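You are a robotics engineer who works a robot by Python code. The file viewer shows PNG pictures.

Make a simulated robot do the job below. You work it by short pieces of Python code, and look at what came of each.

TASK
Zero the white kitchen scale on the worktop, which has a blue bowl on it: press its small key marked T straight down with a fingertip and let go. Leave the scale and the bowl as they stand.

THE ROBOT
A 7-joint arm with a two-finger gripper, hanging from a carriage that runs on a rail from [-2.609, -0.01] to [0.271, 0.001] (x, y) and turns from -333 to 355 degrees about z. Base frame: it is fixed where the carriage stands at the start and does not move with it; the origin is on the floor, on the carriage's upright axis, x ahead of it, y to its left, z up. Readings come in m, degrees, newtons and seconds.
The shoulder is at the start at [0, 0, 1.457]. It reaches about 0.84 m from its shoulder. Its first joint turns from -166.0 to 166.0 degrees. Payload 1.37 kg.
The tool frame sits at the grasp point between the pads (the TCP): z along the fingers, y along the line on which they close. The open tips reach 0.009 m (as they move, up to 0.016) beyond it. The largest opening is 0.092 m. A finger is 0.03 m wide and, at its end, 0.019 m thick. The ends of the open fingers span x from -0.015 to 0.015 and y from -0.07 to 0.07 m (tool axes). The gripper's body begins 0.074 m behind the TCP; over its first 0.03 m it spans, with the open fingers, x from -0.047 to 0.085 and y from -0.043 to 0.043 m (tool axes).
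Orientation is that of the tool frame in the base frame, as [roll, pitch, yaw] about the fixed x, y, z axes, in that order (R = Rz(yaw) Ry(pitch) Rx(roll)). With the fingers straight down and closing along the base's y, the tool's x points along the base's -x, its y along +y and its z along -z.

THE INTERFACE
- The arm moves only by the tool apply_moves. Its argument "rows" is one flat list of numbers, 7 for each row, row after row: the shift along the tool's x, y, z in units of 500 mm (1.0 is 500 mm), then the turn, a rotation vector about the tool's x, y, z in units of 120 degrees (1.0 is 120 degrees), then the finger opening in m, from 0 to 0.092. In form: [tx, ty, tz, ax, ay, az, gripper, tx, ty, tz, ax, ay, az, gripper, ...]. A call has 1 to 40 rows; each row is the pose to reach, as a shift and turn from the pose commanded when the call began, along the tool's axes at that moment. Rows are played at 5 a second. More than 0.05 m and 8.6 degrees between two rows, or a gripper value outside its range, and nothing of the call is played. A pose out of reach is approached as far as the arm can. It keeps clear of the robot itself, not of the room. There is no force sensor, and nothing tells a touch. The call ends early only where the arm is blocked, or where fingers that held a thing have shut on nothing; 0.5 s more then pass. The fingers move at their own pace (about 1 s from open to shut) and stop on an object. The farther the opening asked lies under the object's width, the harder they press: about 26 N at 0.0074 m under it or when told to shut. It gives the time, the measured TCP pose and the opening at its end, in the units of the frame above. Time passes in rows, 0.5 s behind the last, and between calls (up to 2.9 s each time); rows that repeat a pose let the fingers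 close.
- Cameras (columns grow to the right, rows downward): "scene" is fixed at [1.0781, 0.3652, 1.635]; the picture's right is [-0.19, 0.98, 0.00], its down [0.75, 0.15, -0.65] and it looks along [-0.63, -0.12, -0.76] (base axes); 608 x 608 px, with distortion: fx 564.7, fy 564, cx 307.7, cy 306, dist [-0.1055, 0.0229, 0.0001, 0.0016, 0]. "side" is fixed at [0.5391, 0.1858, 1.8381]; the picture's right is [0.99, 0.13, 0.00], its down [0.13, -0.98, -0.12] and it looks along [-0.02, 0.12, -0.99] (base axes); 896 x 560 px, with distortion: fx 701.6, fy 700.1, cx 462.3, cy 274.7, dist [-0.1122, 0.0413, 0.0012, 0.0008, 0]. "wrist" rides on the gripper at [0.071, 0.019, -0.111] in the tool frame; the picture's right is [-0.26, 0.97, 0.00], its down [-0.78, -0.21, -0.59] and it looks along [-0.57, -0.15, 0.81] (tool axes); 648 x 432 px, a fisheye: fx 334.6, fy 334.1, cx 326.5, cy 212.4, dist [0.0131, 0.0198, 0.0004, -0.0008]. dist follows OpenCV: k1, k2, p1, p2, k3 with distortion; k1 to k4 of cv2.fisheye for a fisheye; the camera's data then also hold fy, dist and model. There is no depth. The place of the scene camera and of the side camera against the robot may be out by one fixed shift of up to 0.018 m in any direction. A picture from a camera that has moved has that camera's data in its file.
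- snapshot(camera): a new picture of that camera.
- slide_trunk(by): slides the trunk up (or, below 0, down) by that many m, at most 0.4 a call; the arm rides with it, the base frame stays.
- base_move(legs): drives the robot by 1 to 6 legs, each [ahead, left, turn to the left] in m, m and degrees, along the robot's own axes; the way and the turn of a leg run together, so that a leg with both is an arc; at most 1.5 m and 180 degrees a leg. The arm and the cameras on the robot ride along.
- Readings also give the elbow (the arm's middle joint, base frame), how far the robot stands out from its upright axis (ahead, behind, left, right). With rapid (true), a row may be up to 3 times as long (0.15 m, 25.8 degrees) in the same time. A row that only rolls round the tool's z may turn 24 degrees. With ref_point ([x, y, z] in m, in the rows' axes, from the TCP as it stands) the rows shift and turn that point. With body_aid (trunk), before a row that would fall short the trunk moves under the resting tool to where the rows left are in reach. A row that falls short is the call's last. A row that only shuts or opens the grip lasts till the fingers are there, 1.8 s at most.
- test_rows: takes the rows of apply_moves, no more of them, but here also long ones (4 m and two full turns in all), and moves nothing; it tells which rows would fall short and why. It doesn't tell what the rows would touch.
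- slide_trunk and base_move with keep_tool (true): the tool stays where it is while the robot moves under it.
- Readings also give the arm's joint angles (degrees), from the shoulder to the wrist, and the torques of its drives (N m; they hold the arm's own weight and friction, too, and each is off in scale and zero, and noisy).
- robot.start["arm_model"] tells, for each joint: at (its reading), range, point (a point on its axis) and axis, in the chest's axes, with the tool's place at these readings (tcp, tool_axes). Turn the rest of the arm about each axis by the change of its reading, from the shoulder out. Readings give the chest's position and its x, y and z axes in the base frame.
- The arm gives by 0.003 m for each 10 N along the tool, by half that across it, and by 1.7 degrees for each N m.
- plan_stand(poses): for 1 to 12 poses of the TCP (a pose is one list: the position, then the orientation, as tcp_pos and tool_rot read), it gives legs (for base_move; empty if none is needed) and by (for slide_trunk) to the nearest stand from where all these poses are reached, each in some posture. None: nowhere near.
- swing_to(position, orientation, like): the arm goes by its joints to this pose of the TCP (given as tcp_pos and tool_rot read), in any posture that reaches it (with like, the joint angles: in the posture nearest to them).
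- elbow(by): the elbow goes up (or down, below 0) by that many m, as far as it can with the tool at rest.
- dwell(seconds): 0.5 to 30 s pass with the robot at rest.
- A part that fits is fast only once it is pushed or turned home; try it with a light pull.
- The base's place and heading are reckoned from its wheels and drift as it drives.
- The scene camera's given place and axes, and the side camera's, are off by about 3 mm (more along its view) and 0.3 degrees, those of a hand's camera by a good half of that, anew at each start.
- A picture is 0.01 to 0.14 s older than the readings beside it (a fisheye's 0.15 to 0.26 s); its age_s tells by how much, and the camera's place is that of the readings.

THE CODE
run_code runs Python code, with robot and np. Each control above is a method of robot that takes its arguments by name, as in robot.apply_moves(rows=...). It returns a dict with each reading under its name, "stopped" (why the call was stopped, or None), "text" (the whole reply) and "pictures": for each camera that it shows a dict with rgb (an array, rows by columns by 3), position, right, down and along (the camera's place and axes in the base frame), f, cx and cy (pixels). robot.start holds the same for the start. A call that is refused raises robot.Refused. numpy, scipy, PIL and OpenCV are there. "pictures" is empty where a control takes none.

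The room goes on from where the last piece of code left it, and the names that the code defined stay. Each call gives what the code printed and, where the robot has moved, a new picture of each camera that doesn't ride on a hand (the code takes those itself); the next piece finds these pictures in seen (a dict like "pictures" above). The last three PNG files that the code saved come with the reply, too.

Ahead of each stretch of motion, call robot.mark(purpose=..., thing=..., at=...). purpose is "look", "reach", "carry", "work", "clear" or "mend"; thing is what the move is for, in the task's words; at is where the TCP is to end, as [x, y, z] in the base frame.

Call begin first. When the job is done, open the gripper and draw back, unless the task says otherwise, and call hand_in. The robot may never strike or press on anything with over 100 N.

Request:
begin()

```text
The code runs in /workdir/runs/start0.
time: 0.0
tcp_pos: [0.2588, 0.3311, 1.1998]
tool_rot: [-179.9, 0.0, 180.0]
finger_gap: 0.0915
joint angles: [-60.2, -7.3, 95.1, 27.4, 0.0, -115.2, 60.2]
joint torques: [0.94, 12.35, 13.51, 6.83, -0.91, 0.12, -0.19]
elbow: [0.0659, 0.1185, 1.3343]
trunk travel left (down, up): [-0.496, 0.164]
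robot x, y, heading: [-0.0014, 0.0034, -0.1]
stands out: [0.328, 0.094, 0.411, 0.094]
chest position: [0.0005, -0.0003, 1.4572]
chest axes: [[1.0, 0.0, 0.0], [0.0, 1.0, 0.0], [0.0, 0.0, 1.0]]
at 0 s; pictures: scene, side
```

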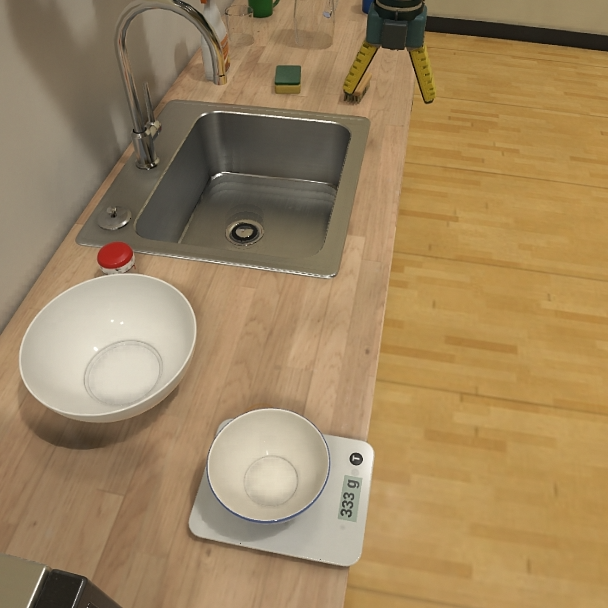

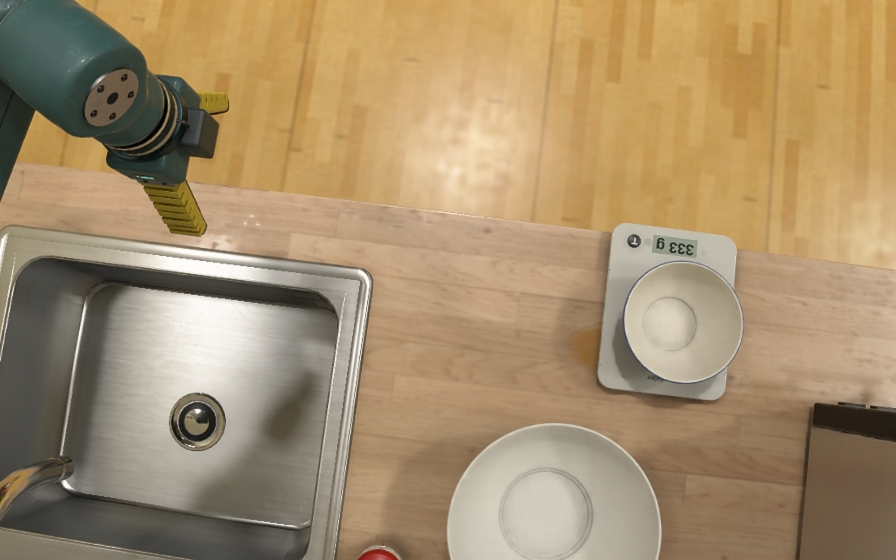

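```python
import cv2
from PIL import Image
print(robot.start.keys())
print(robot.start['arm_model'])
P=robot.start['pictures']
for k,v in P.items():
    print(k,{a:b for a,b in v.items() if a!='rgb'})
def crop(p,box,s,name):
    im=Image.fromarray(np.asarray(p['rgb']).astype(np.uint8)).crop(box)
    im.resize((im.width*s,im.height*s),Image.BICUBIC).save(name)
crop(P['scene'],(290,410,400,580),6,'a.png')
crop(P['side'],(590,210,760,310),6,'b.png')
w=robot.snapshot(camera='wrist')
print(w['text'])
W0=w['pictures']['wrist']
print({a:b for a,b in W0.items() if a!='rgb'})
Image.fromarray(W0['rgb']).save('c.png')
```

```text
dict_keys(['stopped', 'text', 'time', 'tcp_pos', 'tool_rot', 'finger_gap', 'joint angles', 'joint torques', 'elbow', 'trunk travel left (down, up)', 'robot x, y, heading', 'stands out', 'chest position', 'chest axes', 'pictures', 'arm_model'])
{'at': [-60.22, -7.27, 95.11, 27.35, -0.02, -115.16, 60.21], 'range': [[-164.0, 164.0], [-66.0, 124.0], [-26.0, 95.0], [2.0, 147.0], [-164.0, 164.0], [-115.0, 115.0], [-172.0, 172.0]], 'point': [[0.0, 0.0, 0.0983], [0.0, 0.0, 0.0], [-0.0098, -0.0171, -0.1546], [0.0682, 0.1192, -0.1254], [0.1175, 0.2054, -0.1175], [0.2589, 0.3309, -0.0331], [0.259, 0.3309, -0.1031]], 'axis': [[0.0, 0.0, -1.0], [0.8679, -0.4967, 0.0], [0.8679, -0.4967, 0.0], [0.8679, -0.4967, 0.0], [0.4494, 0.7854, 0.4257], [0.8679, -0.4968, 0.0003], [0.0005, 0.0004, -1.0]], 'slides': [False, False, False, False, False, False, False], 'tcp': [0.259, 0.331, -0.2561], 'tool_axes': [[-1.0, 0.0, -0.0005], [0.0, 1.0, 0.0004], [0.0005, 0.0004, -1.0]]}
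scene {'position': array([1.0781, 0.3652, 1.635 ]), 'right': array([-0.1921,  0.9814,  0.    ]), 'down': array([ 0.7485,  0.1465, -0.6467]), 'along': array([-0.6347, -0.1242, -0.7627]), 'f': 564.7, 'cx': 307.7, 'cy': 306.0, 'fy': 564.0, 'dist': array([-1.055e-01,  2.290e-02,  1.000e-04,  1.600e-03,  0.000e+00]), 'model': 'radial', 'age_s': 0.078}
wrist {'position': array([0.1876, 0.3503, 1.313 ]), 'right': array([ 2.613e-01,  9.653e-01, -1.000e-04]), 'down': array([ 0.779 , -0.2107,  0.5906]), 'along': array([ 0.5701, -0.1543, -0.807 ]), 'f': 334.6, 'cx': 326.5, 'cy': 212.4, 'fy': 334.1, 'dist': array([ 0.0131,  0.0198,  0.0004, -0.0008]), 'model': 'fisheye', 'age_s': 0.193}
side {'position': array([0.5391, 0.1858, 1.8381]), 'right': array([0.9916, 0.129 , 0.    ]), 'down': array([ 0.1281, -0.9845, -0.12  ]), 'along': array([-0.0155,  0.119 , -0.9928]), 'f': 701.6, 'cx': 462.3, 'cy': 274.7, 'fy': 700.1, 'dist': array([-0.1122,  0.0413,  0.0012,  0.0008,  0.    ]), 'model': 'radial', 'age_s': 0.094}
taken
{'position': array([0.1876, 0.3503, 1.313 ]), 'right': array([ 2.613e-01,  9.653e-01, -1.000e-04]), 'down': array([ 0.779 , -0.2107,  0.5906]), 'along': array([ 0.5701, -0.1543, -0.807 ]), 'f': 334.6, 'cx': 326.5, 'cy': 212.4, 'fy': 334.1, 'dist': array([ 0.0131,  0.0198,  0.0004, -0.0008]), 'model': 'fisheye', 'age_s': 0.193}
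at 0 s; pictures: a.png, b.png, c.png
```

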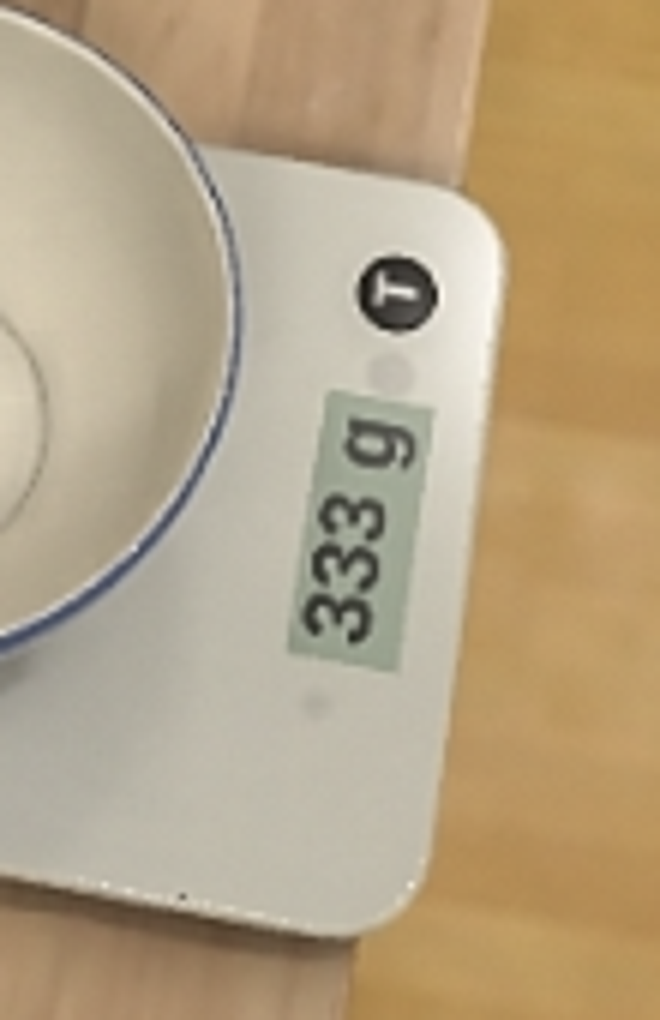

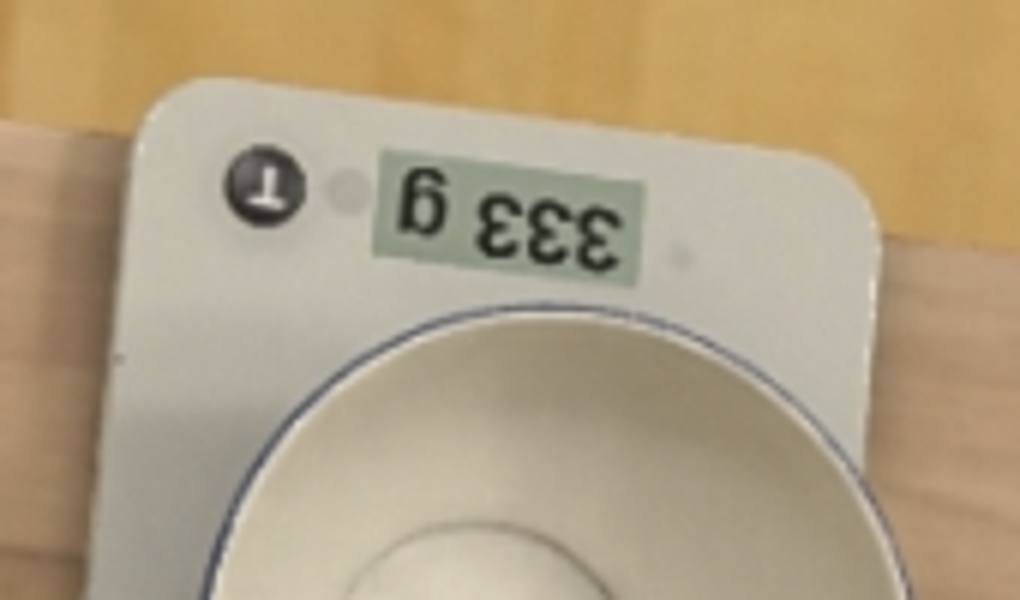

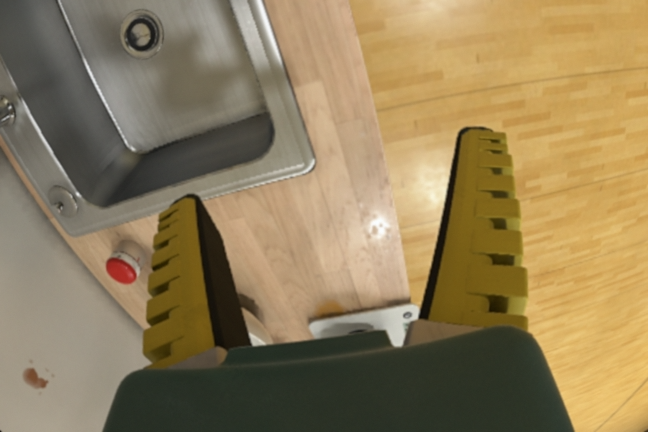

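```python
from scipy.spatial.transform import Rotation as Rot
from scipy.optimize import least_squares
def K(p): return np.array([[p['f'],0,p['cx']],[0,p['fy'],p['cy']],[0,0,1.]])
def RC(p):
    M=np.array([p['right'],p['down'],p['along']]).T
    u,s,vt=np.linalg.svd(M); return u@vt
def ray(p,uv):
    pt=np.array([[uv]],float)
    if p['model']=='fisheye': n=cv2.fisheye.undistortPoints(pt,K(p),np.array(p['dist']))
    else: n=cv2.undistortPoints(pt,K(p),np.array(p['dist']))
    d=RC(p)@np.r_[n.ravel(),1]; return np.array(p['position']),d/np.linalg.norm(d)
def proj(p,X):
    X=np.atleast_2d(X); c=((X-p['position'])@RC(p)).reshape(-1,1,3)
    if p['model']=='fisheye': u,_=cv2.fisheye.projectPoints(c,np.zeros(3),np.zeros(3),K(p),np.array(p['dist']))
    else: u,_=cv2.projectPoints(c,np.zeros(3),np.zeros(3),K(p),np.array(p['dist']))
    return u.reshape(-1,2)
def tri(obs):
    A=np.zeros((3,3));b=np.zeros(3);rs=[ray(p,uv) for p,uv in obs]
    for o,d in rs:
        M=np.eye(3)-np.outer(d,d);A+=M;b+=M@o
    X=np.linalg.solve(A,b)
    return X,[np.linalg.norm(np.cross(X-o,d)) for o,d in rs]
def onz(p,uv,z):
    o,d=ray(p,uv); return o+d*(z-o[2])/d[2]
np.set_printoptions(precision=4,suppress=True)
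S,D=P['scene'],P['side']
ks=(290+397.5/6-.5,410+293/6-.5); kd=(590+265/6-.5,210+186/6-.5)
print('key',tri([(S,ks),(D,kd)]))
for a,b in [((327,390),(373,253)),((435,408),(381,148)),((398,673),(646,182)),((287,652),(638,288))]:
    print('disp',tri([(S,(290+a[0]/6-.5,410+a[1]/6-.5)),(D,(590+b[0]/6-.5,210+b[1]/6-.5))]))
X,_=tri([(S,ks),(D,kd)])
print(proj(W0,X))
crop(W0,(300,280,440,360),7,'c.png')
crop(S,(320,0,460,120),7,'a.png')
crop(D,(120,70,260,250),6,'b.png')
```

```text
key (array([0.7431, 0.3667, 0.9332]), [np.float64(0.0017906985791212142), np.float64(0.0017906985791211836)])
disp (array([0.7685, 0.355 , 0.9327]), [np.float64(0.0019523252900363619), np.float64(0.0019523252900364588)])
disp (array([0.7681, 0.3787, 0.9324]), [np.float64(0.0018724435355284052), np.float64(0.001872443535528431)])
disp (array([0.8277, 0.379 , 0.9324]), [np.float64(0.0018322419347906894), np.float64(0.0018322419347904983)])
disp (array([0.8279, 0.3554, 0.9327]), [np.float64(0.0015575425517904222), np.float64(0.0015575425517903839)])
[[408.8753 317.1042]]
at 0 s; pictures: c.png, a.png, b.png
```

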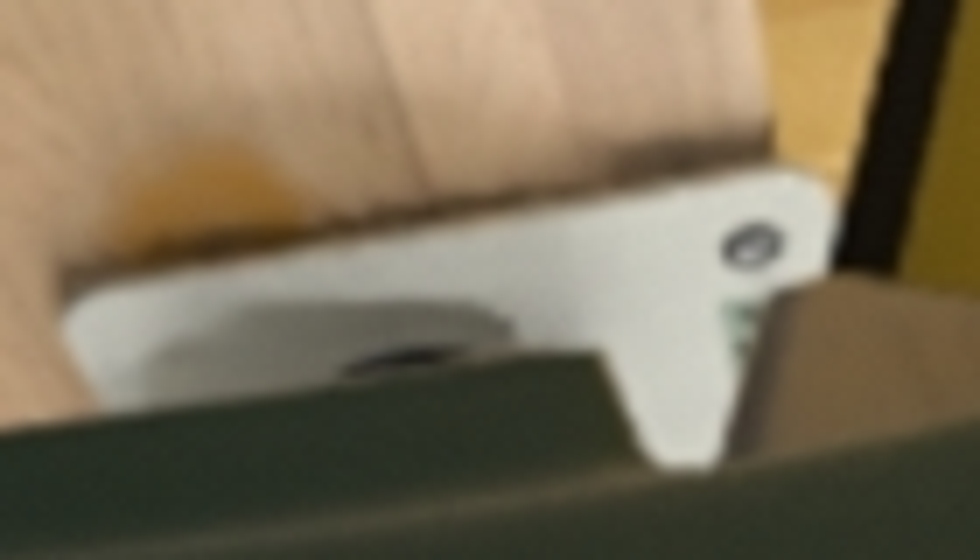

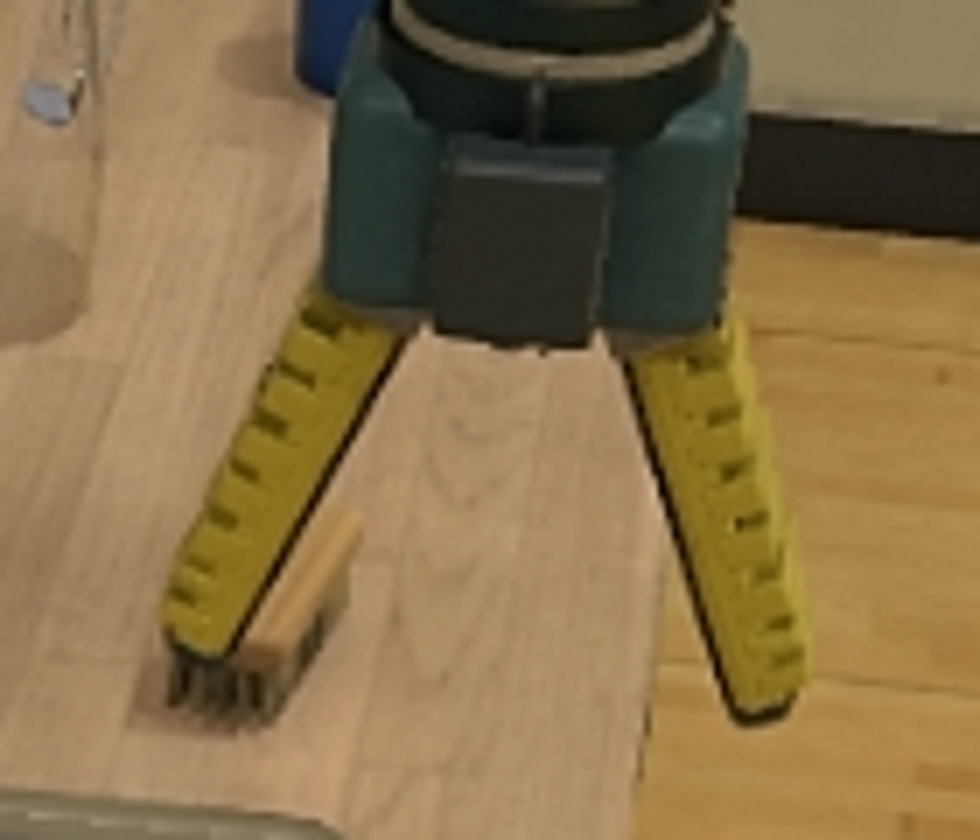

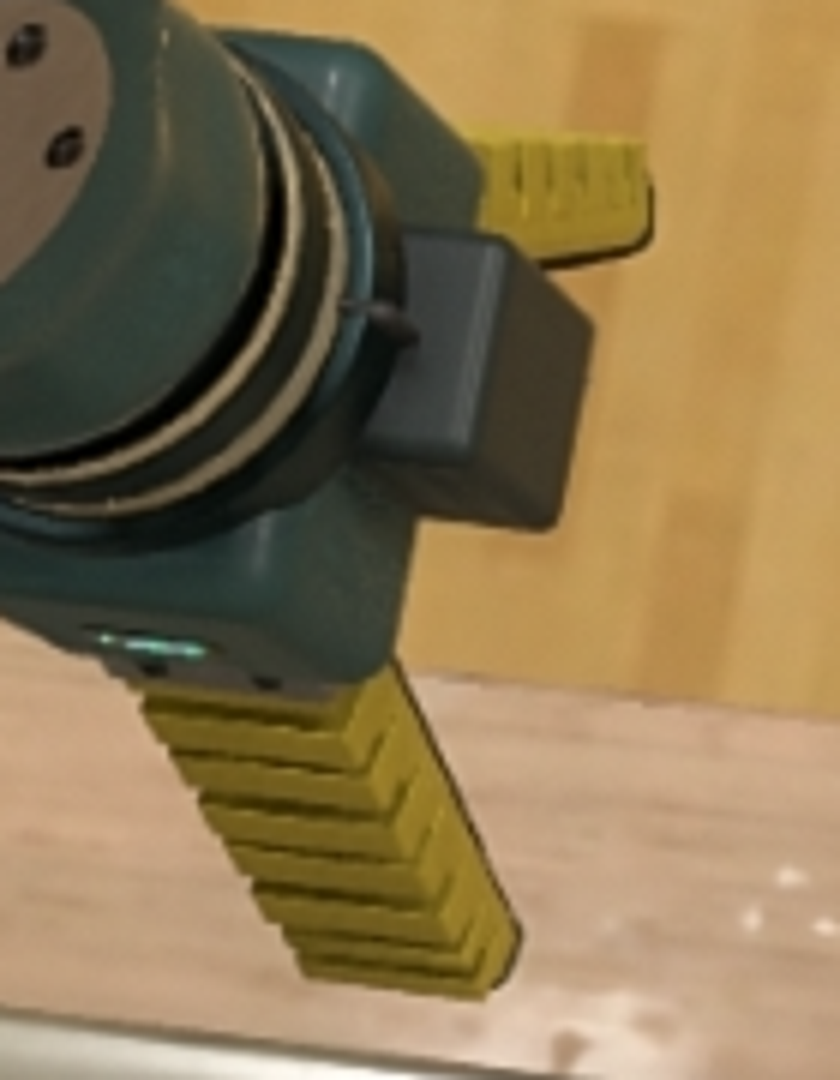

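```python
# bowl rim fit
rs=[(270,408),(330,463),(268,523),(206,465),(312,424),(314,504),(224,506),(226,425)]
rd=[(680,260.5),(743.5,323),(685,383),(623,320),(641,276),(728,281),(726,366),(640,364)]
def res(q):
    r=[]
    for p,l in((S,rs),(D,rd)):
        for uv in l:
            X=onz(p,uv,q[2]); r.append(np.hypot(*(X[:2]-q[:2]))-q[3])
    return r
f=least_squares(res,[0.79,0.27,1.0,0.07]);print('bowl',f.x,np.round(f.fun,4))
for z in(0.90,0.91,0.92):
    print(z,[onz(S,u,z) for u in[(367,440),(348,567),(398,220)]],[onz(D,u,z) for u in[(611,232),(737,249),(300,195)]])
print('scale edges',[onz(D,u,0.9325) for u in[(680,229),(608,270),(735,270),(660,395)]])
for yaw in (180,150,120,210,-60,-120):
    poses=[[0.743,0.367,z,180,0,yaw] for z in(0.94,1.0,1.10)]
    print(yaw,robot.plan_stand(poses=poses)['text'])
```

```text
bowl [0.7992 0.2636 0.9979 0.0746] [ 0.     -0.0017  0.0001  0.0021 -0.0017  0.      0.0002  0.0011  0.001
 -0.0005 -0.0016 -0.      0.0014  0.0014 -0.0016 -0.0002]
0.9 [array([0.6968, 0.3768, 0.9   ]), array([0.8758, 0.3765, 0.9   ]), array([0.214 , 0.3773, 0.9   ])] [array([0.718 , 0.3828, 0.9   ]), array([0.8944, 0.3825, 0.9   ]), array([0.2885, 0.3793, 0.9   ])]
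0.91 [array([0.702 , 0.3766, 0.91  ]), array([0.8785, 0.3764, 0.91  ]), array([0.2257, 0.3771, 0.91  ])] [array([0.7161, 0.3807, 0.91  ]), array([0.8906, 0.3804, 0.91  ]), array([0.2912, 0.3773, 0.91  ])]
0.92 [array([0.7072, 0.3765, 0.92  ]), array([0.8813, 0.3762, 0.92  ]), array([0.2375, 0.377 , 0.92  ])] [array([0.7142, 0.3786, 0.92  ]), array([0.8868, 0.3783, 0.92  ]), array([0.2939, 0.3752, 0.92  ])]
scale edges [array([0.803 , 0.3923, 0.9325]), array([0.713 , 0.3251, 0.9325]), array([0.8816, 0.3472, 0.9325]), array([0.7975, 0.1722, 0.9325])]
180 legs: None
by: None
150 legs: None
by: None
120 legs: None
by: None
210 legs: None
by: None
-60 legs: None
by: None
-120 legs: None
by: None
at 0 s; pictures: scene, side
```

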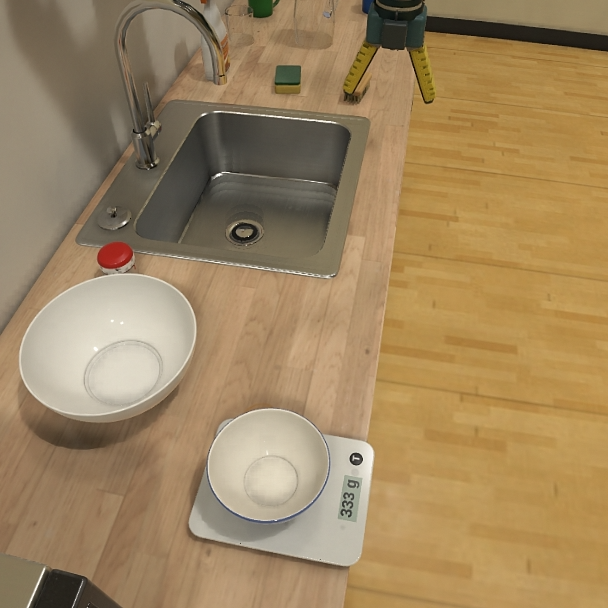

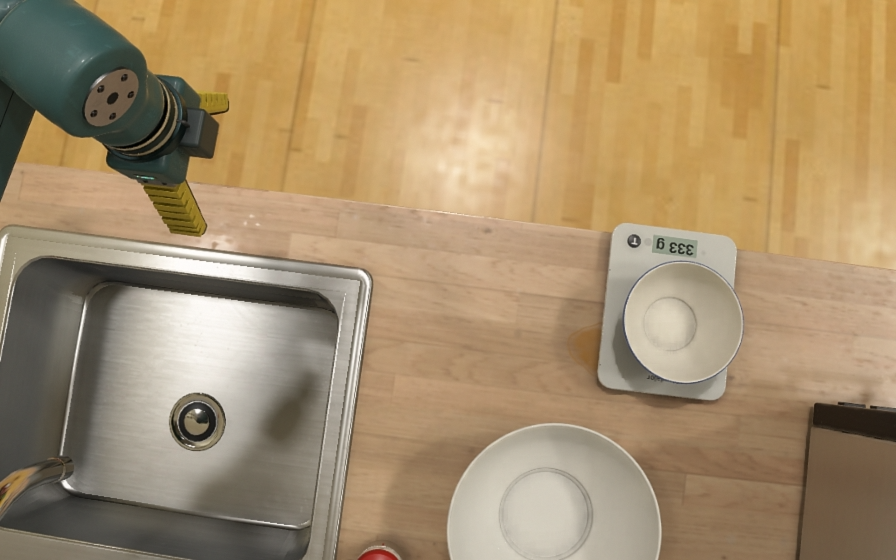

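```python
print('spout',tri([(S,(220,82)),(D,(68,467))]))
print('spout3',tri([(S,(220,82)),(D,(68,467)),(W0,(10,110))]))
print('drain',tri([(S,(244,231)),(D,(197,421))]),tri([(S,(244,231)),(D,(197,421)),(W0,(142,33))]))
print('tap base',onz(S,(148,163),0.915))
crop(S,(90,0,270,190),5,'a.png')
crop(D,(0,420,120,560),6,'b.png')
AM=robot.start['arm_model']
q0=np.array(AM['at']);rng=np.array(AM['range'])
def fk(q):
    T=np.eye(4);pts=[]
    for i in range(7):
        p=np.array(AM['point'][i]);a=np.array(AM['axis'][i]);a/=np.linalg.norm(a)
        pts.append(T[:3,:3]@p+T[:3,3])
        R=Rot.from_rotvec(a*np.radians(q[i]-q0[i])).as_matrix()
        M=np.eye(4);M[:3,:3]=R;M[:3,3]=p-R@p;T=T@M
    return T[:3,:3]@np.array(AM['tcp'])+T[:3,3],T[:3,:3]@np.array(AM['tool_axes']).T,np.array(pts)
print(fk(q0))
az=np.arctan2(0.367,0.743-0.27)
for lean in(0,5,10,15,20,25,30):
    R=Rot.from_rotvec(np.radians(lean)*np.array([np.sin(az),-np.cos(az),0]))*Rot.from_euler('xyz',[180,0,180+np.degrees(az)],degrees=True)
    e=list(R.as_euler('xyz',degrees=True))
    print(lean,R.as_matrix()[:,2],robot.plan_stand(poses=[[0.743,0.367,z]+e for z in(0.94,1.0)])['text'].replace('\n',' '),robot.plan_stand(poses=[[0.743,0.367,z]+e for z in(0.945,)])['text'].replace('\n',' '))
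```

```text
spout (array([0.1494, 0.0191, 1.1228]), [np.float64(0.001093305119511794), np.float64(0.0010933051195117262)])
spout3 (array([0.1441, 0.0229, 1.0975]), [np.float64(0.02188817272491599), np.float64(0.010935570750195684), np.float64(0.0318028931141306)])
drain (array([0.1426, 0.0331, 0.748 ]), [np.float64(0.002319344439488057), np.float64(0.002319344439488153)]) (array([0.1329, 0.0297, 0.7372]), [np.float64(0.0026953969941053207), np.float64(0.006050129949489141), np.float64(0.004592794899453549)])
tap base [ 0.1451 -0.1715  0.915 ]
(array([ 0.259 ,  0.331 , -0.2561]), array([[-1.    ,  0.    ,  0.0005],
       [ 0.    ,  1.    ,  0.0004],
       [-0.0005,  0.0004, -1.    ]]), array([[ 0.    ,  0.    ,  0.0983],
       [ 0.    ,  0.    ,  0.    ],
       [-0.0098, -0.0171, -0.1546],
       [ 0.0682,  0.1192, -0.1254],
       [ 0.1175,  0.2054, -0.1175],
       [ 0.2589,  0.3309, -0.0331],
       [ 0.259 ,  0.3309, -0.1031]]))
0 [-0.  0. -1.] legs: None by: None legs: None by: None
5 [ 0.0689  0.0534 -0.9962] legs: [[0.2678, 0.001, 0.0]] by: -0.2 legs: [[0.2678, 0.001, 0.0]] by: -0.3
10 [ 0.1372  0.1064 -0.9848] legs: [[0.2678, 0.001, 0.0]] by: -0.2 legs: [[0.2678, 0.001, 0.0]] by: -0.3
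15 [ 0.2045  0.1587 -0.9659] legs: [[0.2678, 0.001, 0.0]] by: -0.3 legs: [[0.2678, 0.001, 0.0]] by: -0.3
20 [ 0.2702  0.2097 -0.9397] legs: [[0.2678, 0.001, 0.0]] by: -0.3 legs: [[0.2678, 0.001, 0.0]] by: -0.3
25 [ 0.3339  0.2591 -0.9063] legs: [[0.2678, 0.001, 0.0]] by: -0.3 legs: [[0.2678, 0.001, 0.0]] by: -0.3
30 [ 0.395   0.3065 -0.866 ] legs: [[0.2678, 0.001, 0.0]] by: -0.2 legs: [[0.2678, 0.001, 0.0]] by: -0.3
at 0 s; pictures: scene, side, a.png, b.png
```

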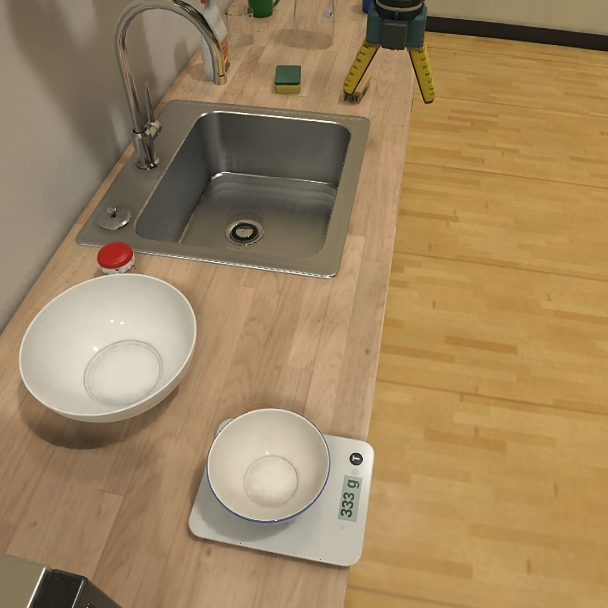

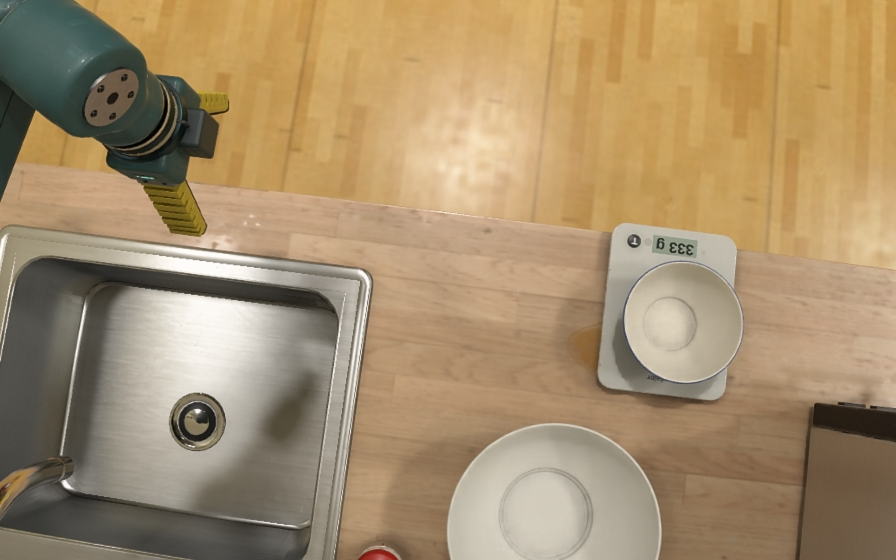

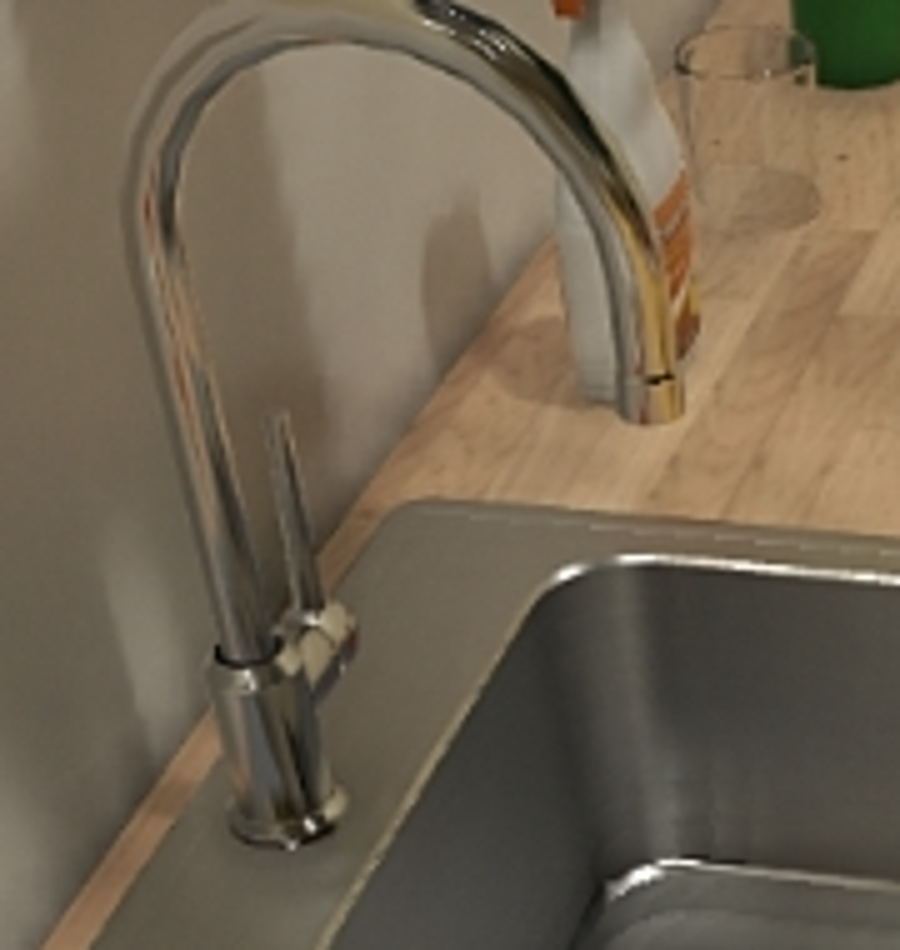

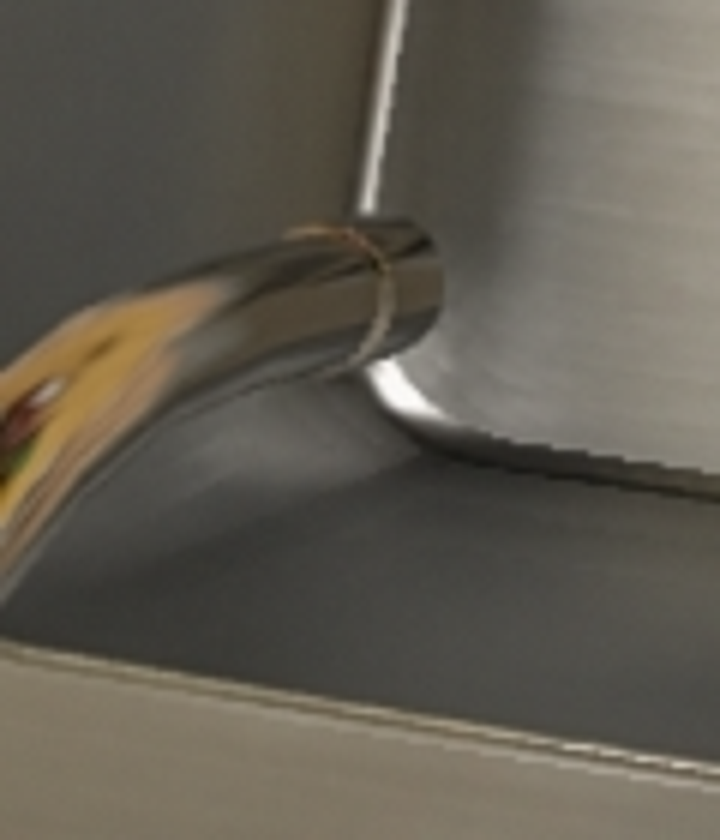

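```python
def onx(p,uv,x):
    o,d=ray(p,uv); return o+d*(x-o[0])/d[0]
tap=np.array([onx(S,(90+u/5,v/5),0.147) for u,v in[(650,420),(640,280),(580,140),(480,50),(400,20),(320,10),(230,40),(165,120),(155,220),(200,450)]])
print(tap)
def ik(pos,R,sh,qi):
    def r(q):
        p,Rq,_=fk(q)
        return np.r_[(p+sh-pos)*1000,Rot.from_matrix(Rq@R.T).as_rotvec()*300,(q-qi)*0.003]
    f=least_squares(r,np.clip(qi,rng[:,0]+.1,rng[:,1]-.1),bounds=(rng[:,0],rng[:,1]))
    return f.x,np.linalg.norm(f.fun[:6])
def Rl(lean,yaw,azd=38):
    a=np.radians(azd)
    return (Rot.from_rotvec(np.radians(lean)*np.array([np.sin(a),-np.cos(a),0]))*Rot.from_euler('xyz',[180,0,yaw],degrees=True)).as_matrix()
for by in(-0.08,-0.12,-0.16,-0.2):
  for lean in(6,9,12,15):
    R=Rl(lean,128)
    pos=np.array([0.743,0.367,0.928])-R@np.array([0,-0.014,0.016])
    q,e=ik(pos,R,np.array([0.268,0,1.457+by]),np.array([-38,50,30,30,0,-80,60.]))
    print(by,lean,pos,np.round(q,0),round(e,1))
print(Rl(12,128))
```

```text
[[ 0.147   0.0165  1.1172]
 [ 0.147   0.0189  1.1721]
 [ 0.147   0.0027  1.2221]
 [ 0.147  -0.0297  1.2517]
 [ 0.147  -0.0574  1.2606]
 [ 0.147  -0.0864  1.2627]
 [ 0.147  -0.1225  1.2508]
 [ 0.147  -0.1544  1.2208]
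 [ 0.147  -0.1676  1.1828]
 [ 0.147  -0.1714  1.0894]]
-0.08 6 [0.7527 0.3745 0.9454] [-44.  70. -13.  19.  -1. -70.  96.] 11.3
-0.08 9 [0.7519 0.374  0.946 ] [-44.  70. -13.  19.  -1. -67.  96.] 1.8
-0.08 12 [0.7512 0.3734 0.9466] [-44.  52.   9.  20.  -1. -70.  96.] 0.0
-0.08 15 [0.7504 0.3728 0.9471] [-44.  44.  17.  24.  -2. -70.  96.] 0.0
-0.12 6 [0.7527 0.3745 0.9454] [-44.  74. -13.  19.  -1. -74.  96.] 1.1
-0.12 9 [0.7519 0.374  0.946 ] [-44.  55.  12.  19.  -1. -77.  96.] 0.0
-0.12 12 [0.7512 0.3734 0.9466] [-44.  46.  20.  24.  -1. -78.  96.] 0.0
-0.12 15 [0.7504 0.3728 0.9471] [-44.  40.  25.  28.  -2. -78.  96.] 0.0
-0.16 6 [0.7527 0.3745 0.9454] [-44.  61.  10.  18.  -1. -83.  96.] 0.0
-0.16 9 [0.7519 0.374  0.946 ] [-44.  51.  20.  22.  -1. -84.  96.] 0.0
-0.16 12 [0.7512 0.3734 0.9466] [-44.  45.  26.  26.  -1. -84.  96.] 0.0
-0.16 15 [0.7504 0.3728 0.9471] [-44.  39.  29.  31.  -2. -84.  96.] 0.0
-0.2 6 [0.7527 0.3745 0.9454] [-44.  59.  18.  19.  -1. -90.  96.] 0.0
-0.2 9 [0.7519 0.374  0.946 ] [-44.  51.  25.  23.  -1. -90.  96.] 0.0
-0.2 12 [0.7512 0.3734 0.9466] [-44.  45.  30.  28.  -1. -90.  96.] 0.0
-0.2 15 [0.7504 0.3728 0.9471] [-44.  39.  33.  32.  -2. -89.  96.] 0.0
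[[-0.6157  0.7708  0.1638]
 [ 0.788   0.6022  0.128 ]
 [ 0.      0.2079 -0.9781]]
at 0 s; pictures: none, as the robot has not moved
```

```python
cur_p=np.array(robot.start['tcp_pos']);cur_R=Rot.from_euler('xyz',[180,0,180],degrees=True).as_matrix()
def rows_to(p,R,n,g,ease=True):
    dp=cur_R.T@(p-cur_p);dr=Rot.from_matrix(cur_R.T@R).as_rotvec(degrees=True);out=[]
    for i in range(1,n+1):
        s=i/n
        if ease: s=s*s*(3-2*s)
        out+=list(dp*s/0.5)+list(dr*s/120)+[g]
    return [float(v) for v in out]
R1=Rl(10,128);p1=np.array([0.7505-0.268,0.373,1.15])
rows=rows_to(p1,R1,11,0.0)
t=robot.test_rows(rows=rows);print(t['text'])
```

```text
every row is in reach
at 0 s; pictures: scene, side
```

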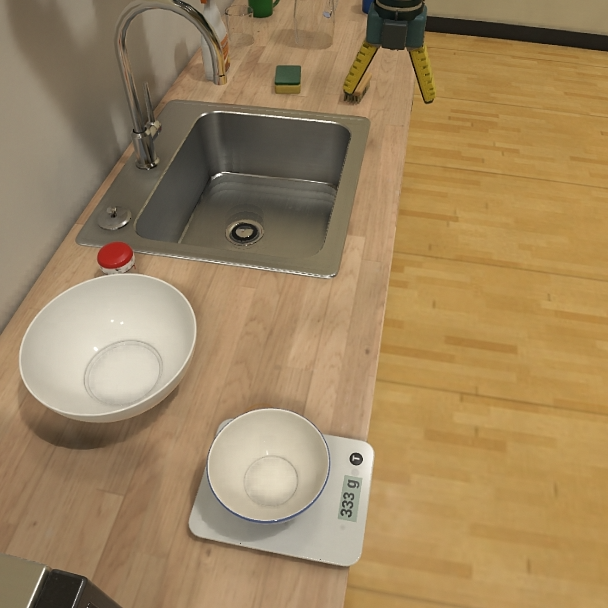

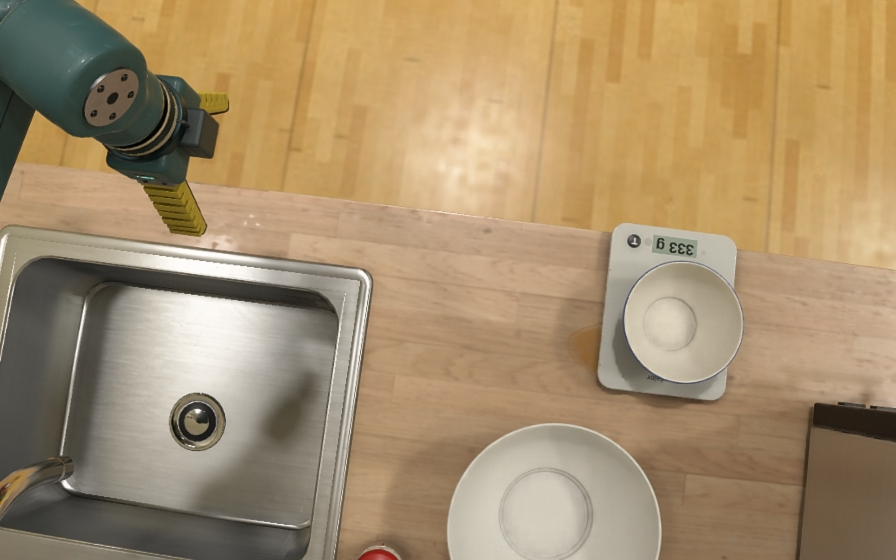

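```python
robot.mark(purpose='reach',thing='key marked T of the kitchen scale',at=[0.7505,0.373,1.01])
r=robot.apply_moves(rows=rows);print(r['text'])
cur_p,cur_R=p1,R1
print(fk(np.array(r['joint angles']))[2]+np.array(r['chest position']))
r1=r
W1=robot.snapshot(camera='wrist')['pictures']['wrist'];Image.fromarray(W1['rgb']).save('c.png')
```

```text
time: 2.7
tcp_pos: [0.4827, 0.3735, 1.1521]
tool_rot: [170.0, -0.1, 128.0]
finger_gap: 0.0002
joint angles: [-43.7, 48.5, 38.0, 8.8, -0.9, -85.3, 95.7]
joint torques: [0.36, 21.18, 14.61, 7.72, -1.11, 0.4, -0.14]
elbow: [0.198, 0.1862, 1.377]
joints allow a turn about the tool's z of: [70.0, -260.0]
trunk travel left (down, up): [-0.496, 0.164]
robot x, y, heading: [-0.0014, 0.0034, -0.1]
stands out: [0.519, 0.094, 0.452, 0.094]
chest position: [0.0004, -0.0003, 1.4572]
chest axes: [[1.0, 0.0, -0.0001], [0.0, 1.0, 0.0], [0.0001, 0.0, 1.0]]
[[ 0.0004 -0.0003  1.5555]
 [ 0.0004 -0.0003  1.4572]
 [ 0.0848  0.0804  1.3539]
 [ 0.1988  0.1893  1.3795]
 [ 0.2682  0.2557  1.3531]
 [ 0.4524  0.3482  1.3724]
 [ 0.462   0.3558  1.3035]]
at 3 s; pictures: scene, side, c.png
```

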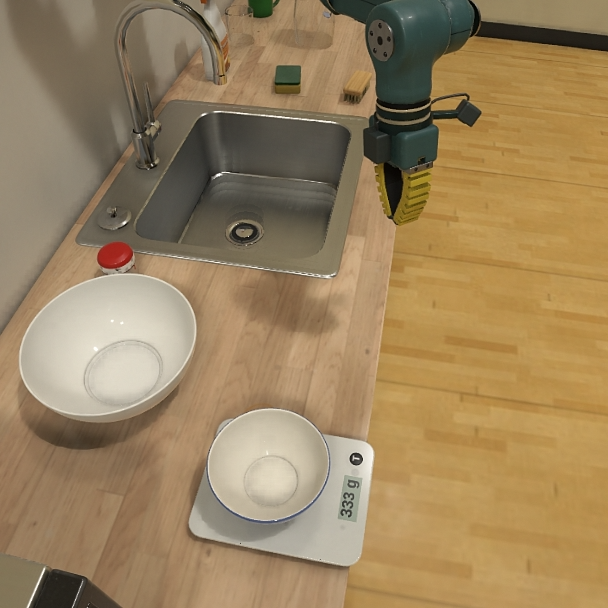

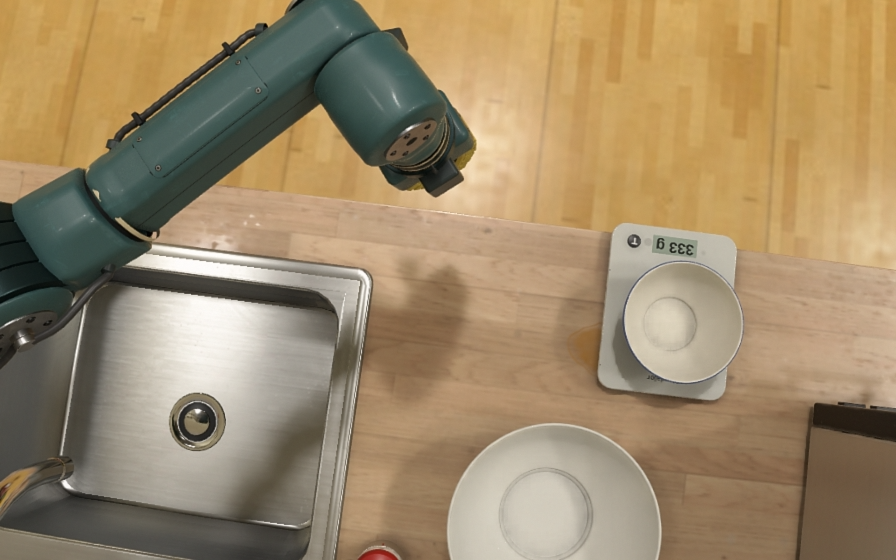

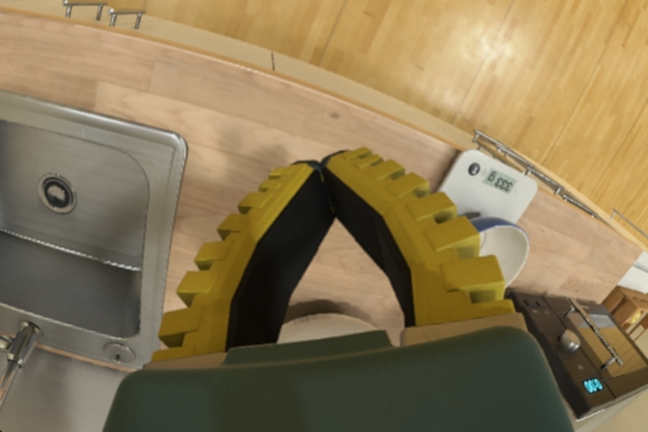

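```python
S1,D1=seen['scene'],seen['side']
crop(S1,(360,150,450,240),10,'a.png')
crop(W1,(260,130,400,230),7,'b.png')
crop(W1,(430,135,550,235),8,'c.png')
print(proj(W1,[0.7431,0.3667,0.9332]),proj(S1,r1['tcp_pos']),proj(W1,r1['tcp_pos']))
```

```text
[[479.6116 166.7476]] [[400.0675 206.55  ]] [[329.571  193.8765]]
at 3 s; pictures: a.png, b.png, c.png
```

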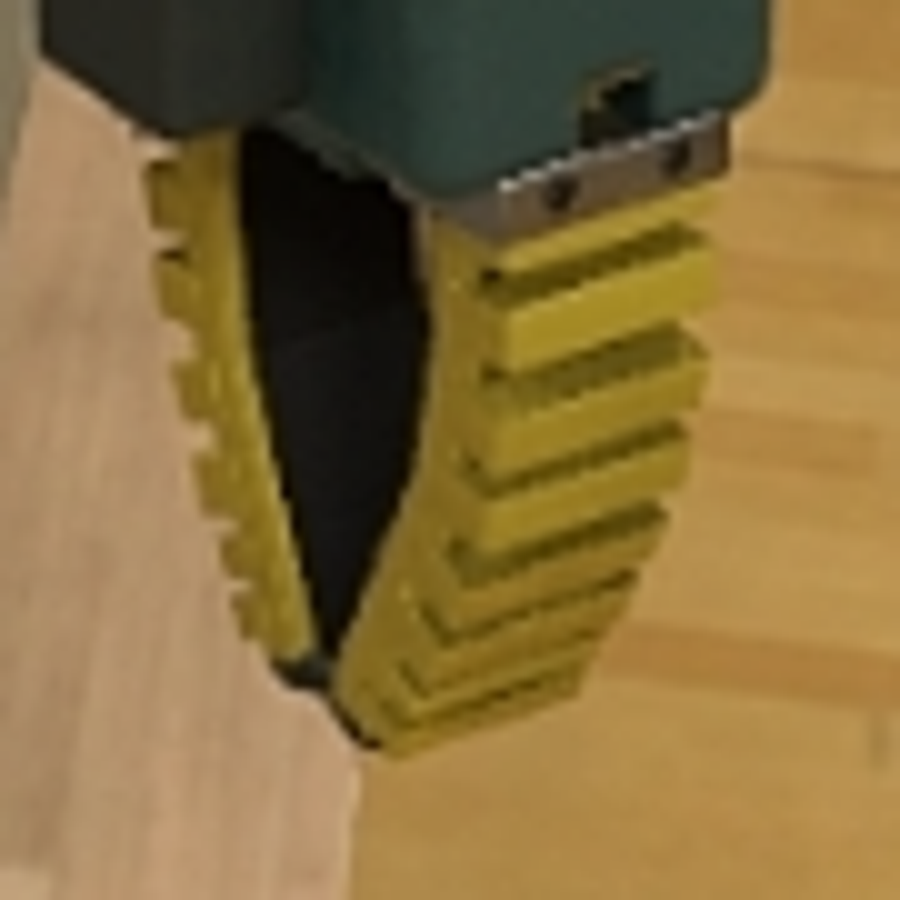

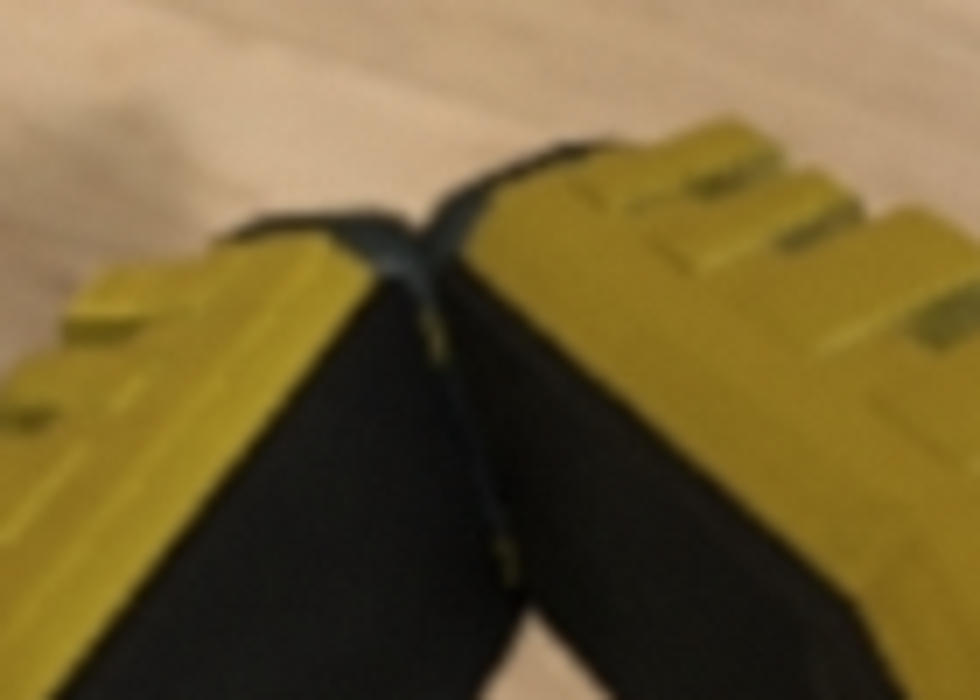

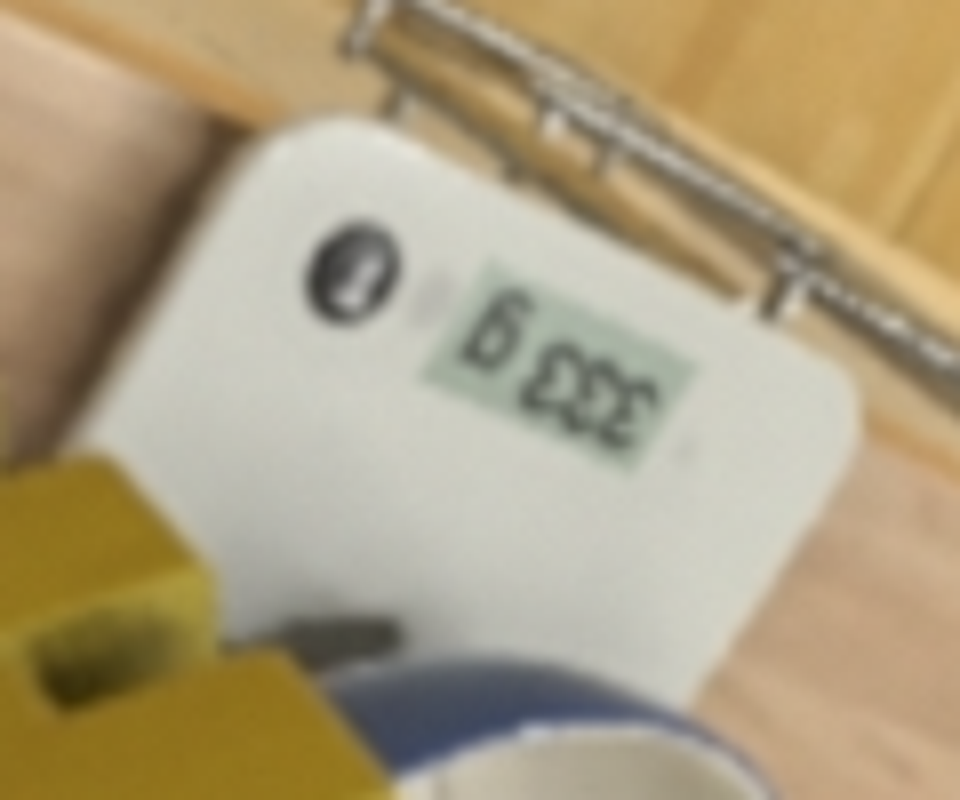

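```python
r=robot.base_move(legs=[[0.265,0.001,0.0]]);print(r['text']);r2=r
W2=robot.snapshot(camera='wrist')['pictures']['wrist'];Image.fromarray(W2['rgb']).save('c.png')
print({a:b for a,b in W2.items() if a!='rgb'})
```

```text
time: 4.8
tcp_pos: [0.7496, 0.3719, 1.1516]
tool_rot: [170.0, -0.1, 128.0]
finger_gap: 0.0002
joint angles: [-43.8, 48.4, 38.0, 8.9, -1.0, -85.2, 95.7]
joint torques: [0.81, 20.89, 14.44, 7.57, -1.06, 0.39, -0.16]
elbow: [0.4642, 0.1936, 1.3794]
trunk travel left (down, up): [-0.496, 0.164]
robot x, y, heading: [0.2646, 0.0019, -0.1]
stands out: [0.518, 0.094, 0.452, 0.094]
chest position: [0.2664, 0.0009, 1.4569]
chest axes: [[1.0, -0.0016, 0.0], [0.0016, 1.0, 0.0], [0.0, 0.0, 1.0]]
{'position': array([0.7054, 0.4282, 1.2657]), 'right': array([0.9103, 0.3776, 0.1694]), 'down': array([ 0.2332, -0.8062,  0.5438]), 'along': array([ 0.3419, -0.4555, -0.822 ]), 'f': 334.6, 'cx': 326.5, 'cy': 212.4, 'fy': 334.1, 'dist': array([ 0.0131,  0.0198,  0.0004, -0.0008]), 'model': 'fisheye', 'age_s': 0.195}
at 5 s; pictures: scene, side, c.png
```

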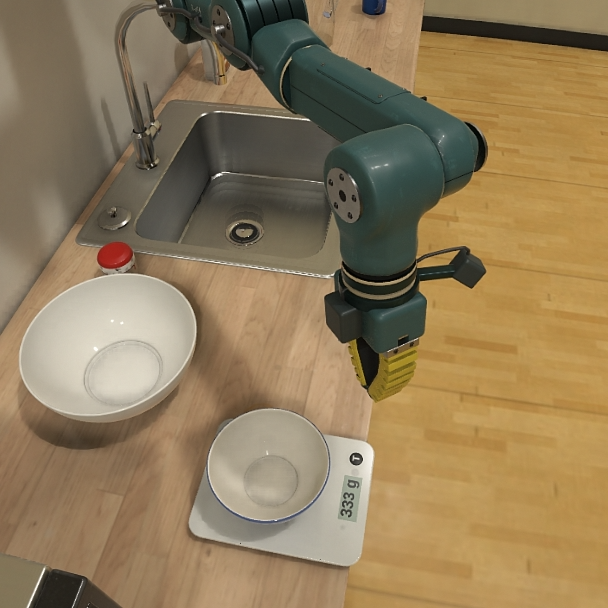

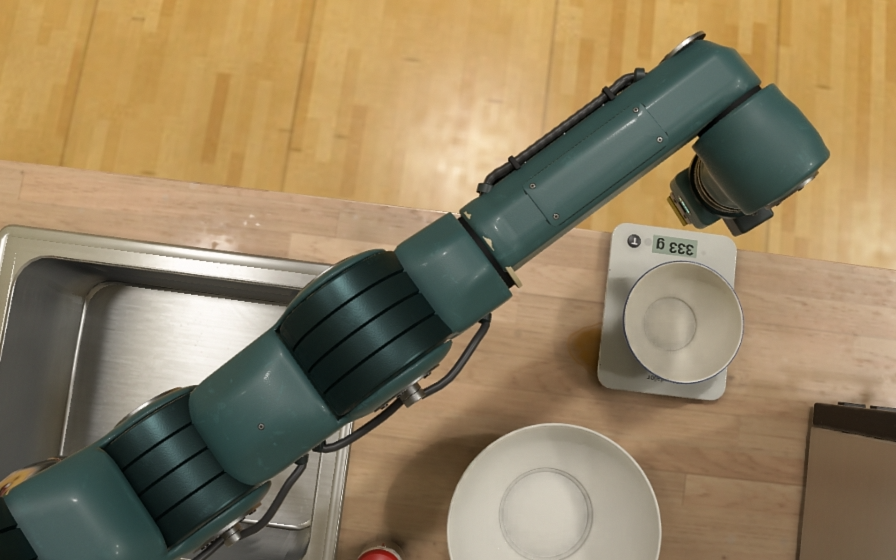

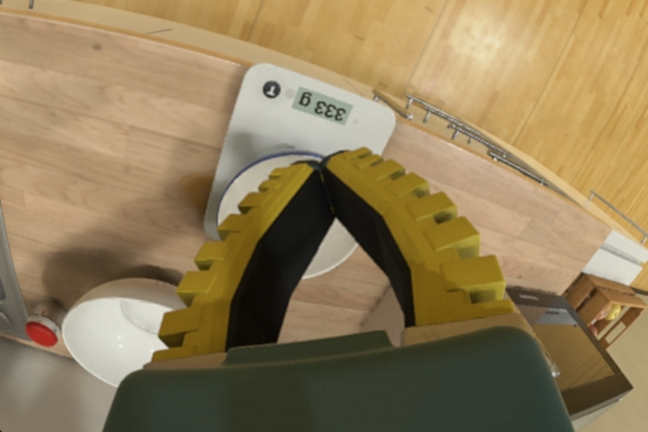

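```python
S2,D2=seen['scene'],seen['side']
def keyc(p,uv,rad):
    g=cv2.cvtColor(np.asarray(p['rgb']),cv2.COLOR_RGB2GRAY)
    x0,y0=int(uv[0]-rad),int(uv[1]-rad);c=g[y0:y0+2*rad,x0:x0+2*rad]
    c=cv2.resize(c,None,fx=8,fy=8,interpolation=cv2.INTER_CUBIC)
    th=(np.percentile(c,3)+np.percentile(c,80))/2
    cs,_=cv2.findContours((c<th).astype(np.uint8),cv2.RETR_EXTERNAL,cv2.CHAIN_APPROX_NONE)
    k=max(cs,key=cv2.contourArea);e=cv2.fitEllipse(k)
    return np.array([x0+(e[0][0]+.5)/8-.5,y0+(e[0][1]+.5)/8-.5]),np.array(e[1])/8,(k[:,0]+.5)/8-.5+[x0,y0]
k1=keyc(W1,(474,169),10);k2=keyc(W2,(271,89),14);k0=(407.1,314.6)
print(k1[:2],k2[:2])
print(tri([(W1,k1[0]),(W2,k2[0])]),tri([(W0,k0),(W1,k1[0]),(W2,k2[0])]))
crop(W2,(240,55,370,145),8,'c.png')
crop(S2,(335,325,425,415),10,'a.png')
print(proj(S2,r2['tcp_pos']))
```

```text
(array([473.5252, 168.7773]), array([10.5769, 13.0943])) (array([271.1049,  89.1856]), array([16.9868, 17.5784]))
(array([0.7341, 0.3623, 0.9347]), [np.float64(0.0011703068124414985), np.float64(0.0011703068124415056)]) (array([0.7342, 0.3628, 0.9336]), [np.float64(0.0014805396410391284), np.float64(0.0019372853787482955), np.float64(0.0005046455261297774)])
[[375.8093 372.1042]]
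at 5 s; pictures: c.png, a.png
```

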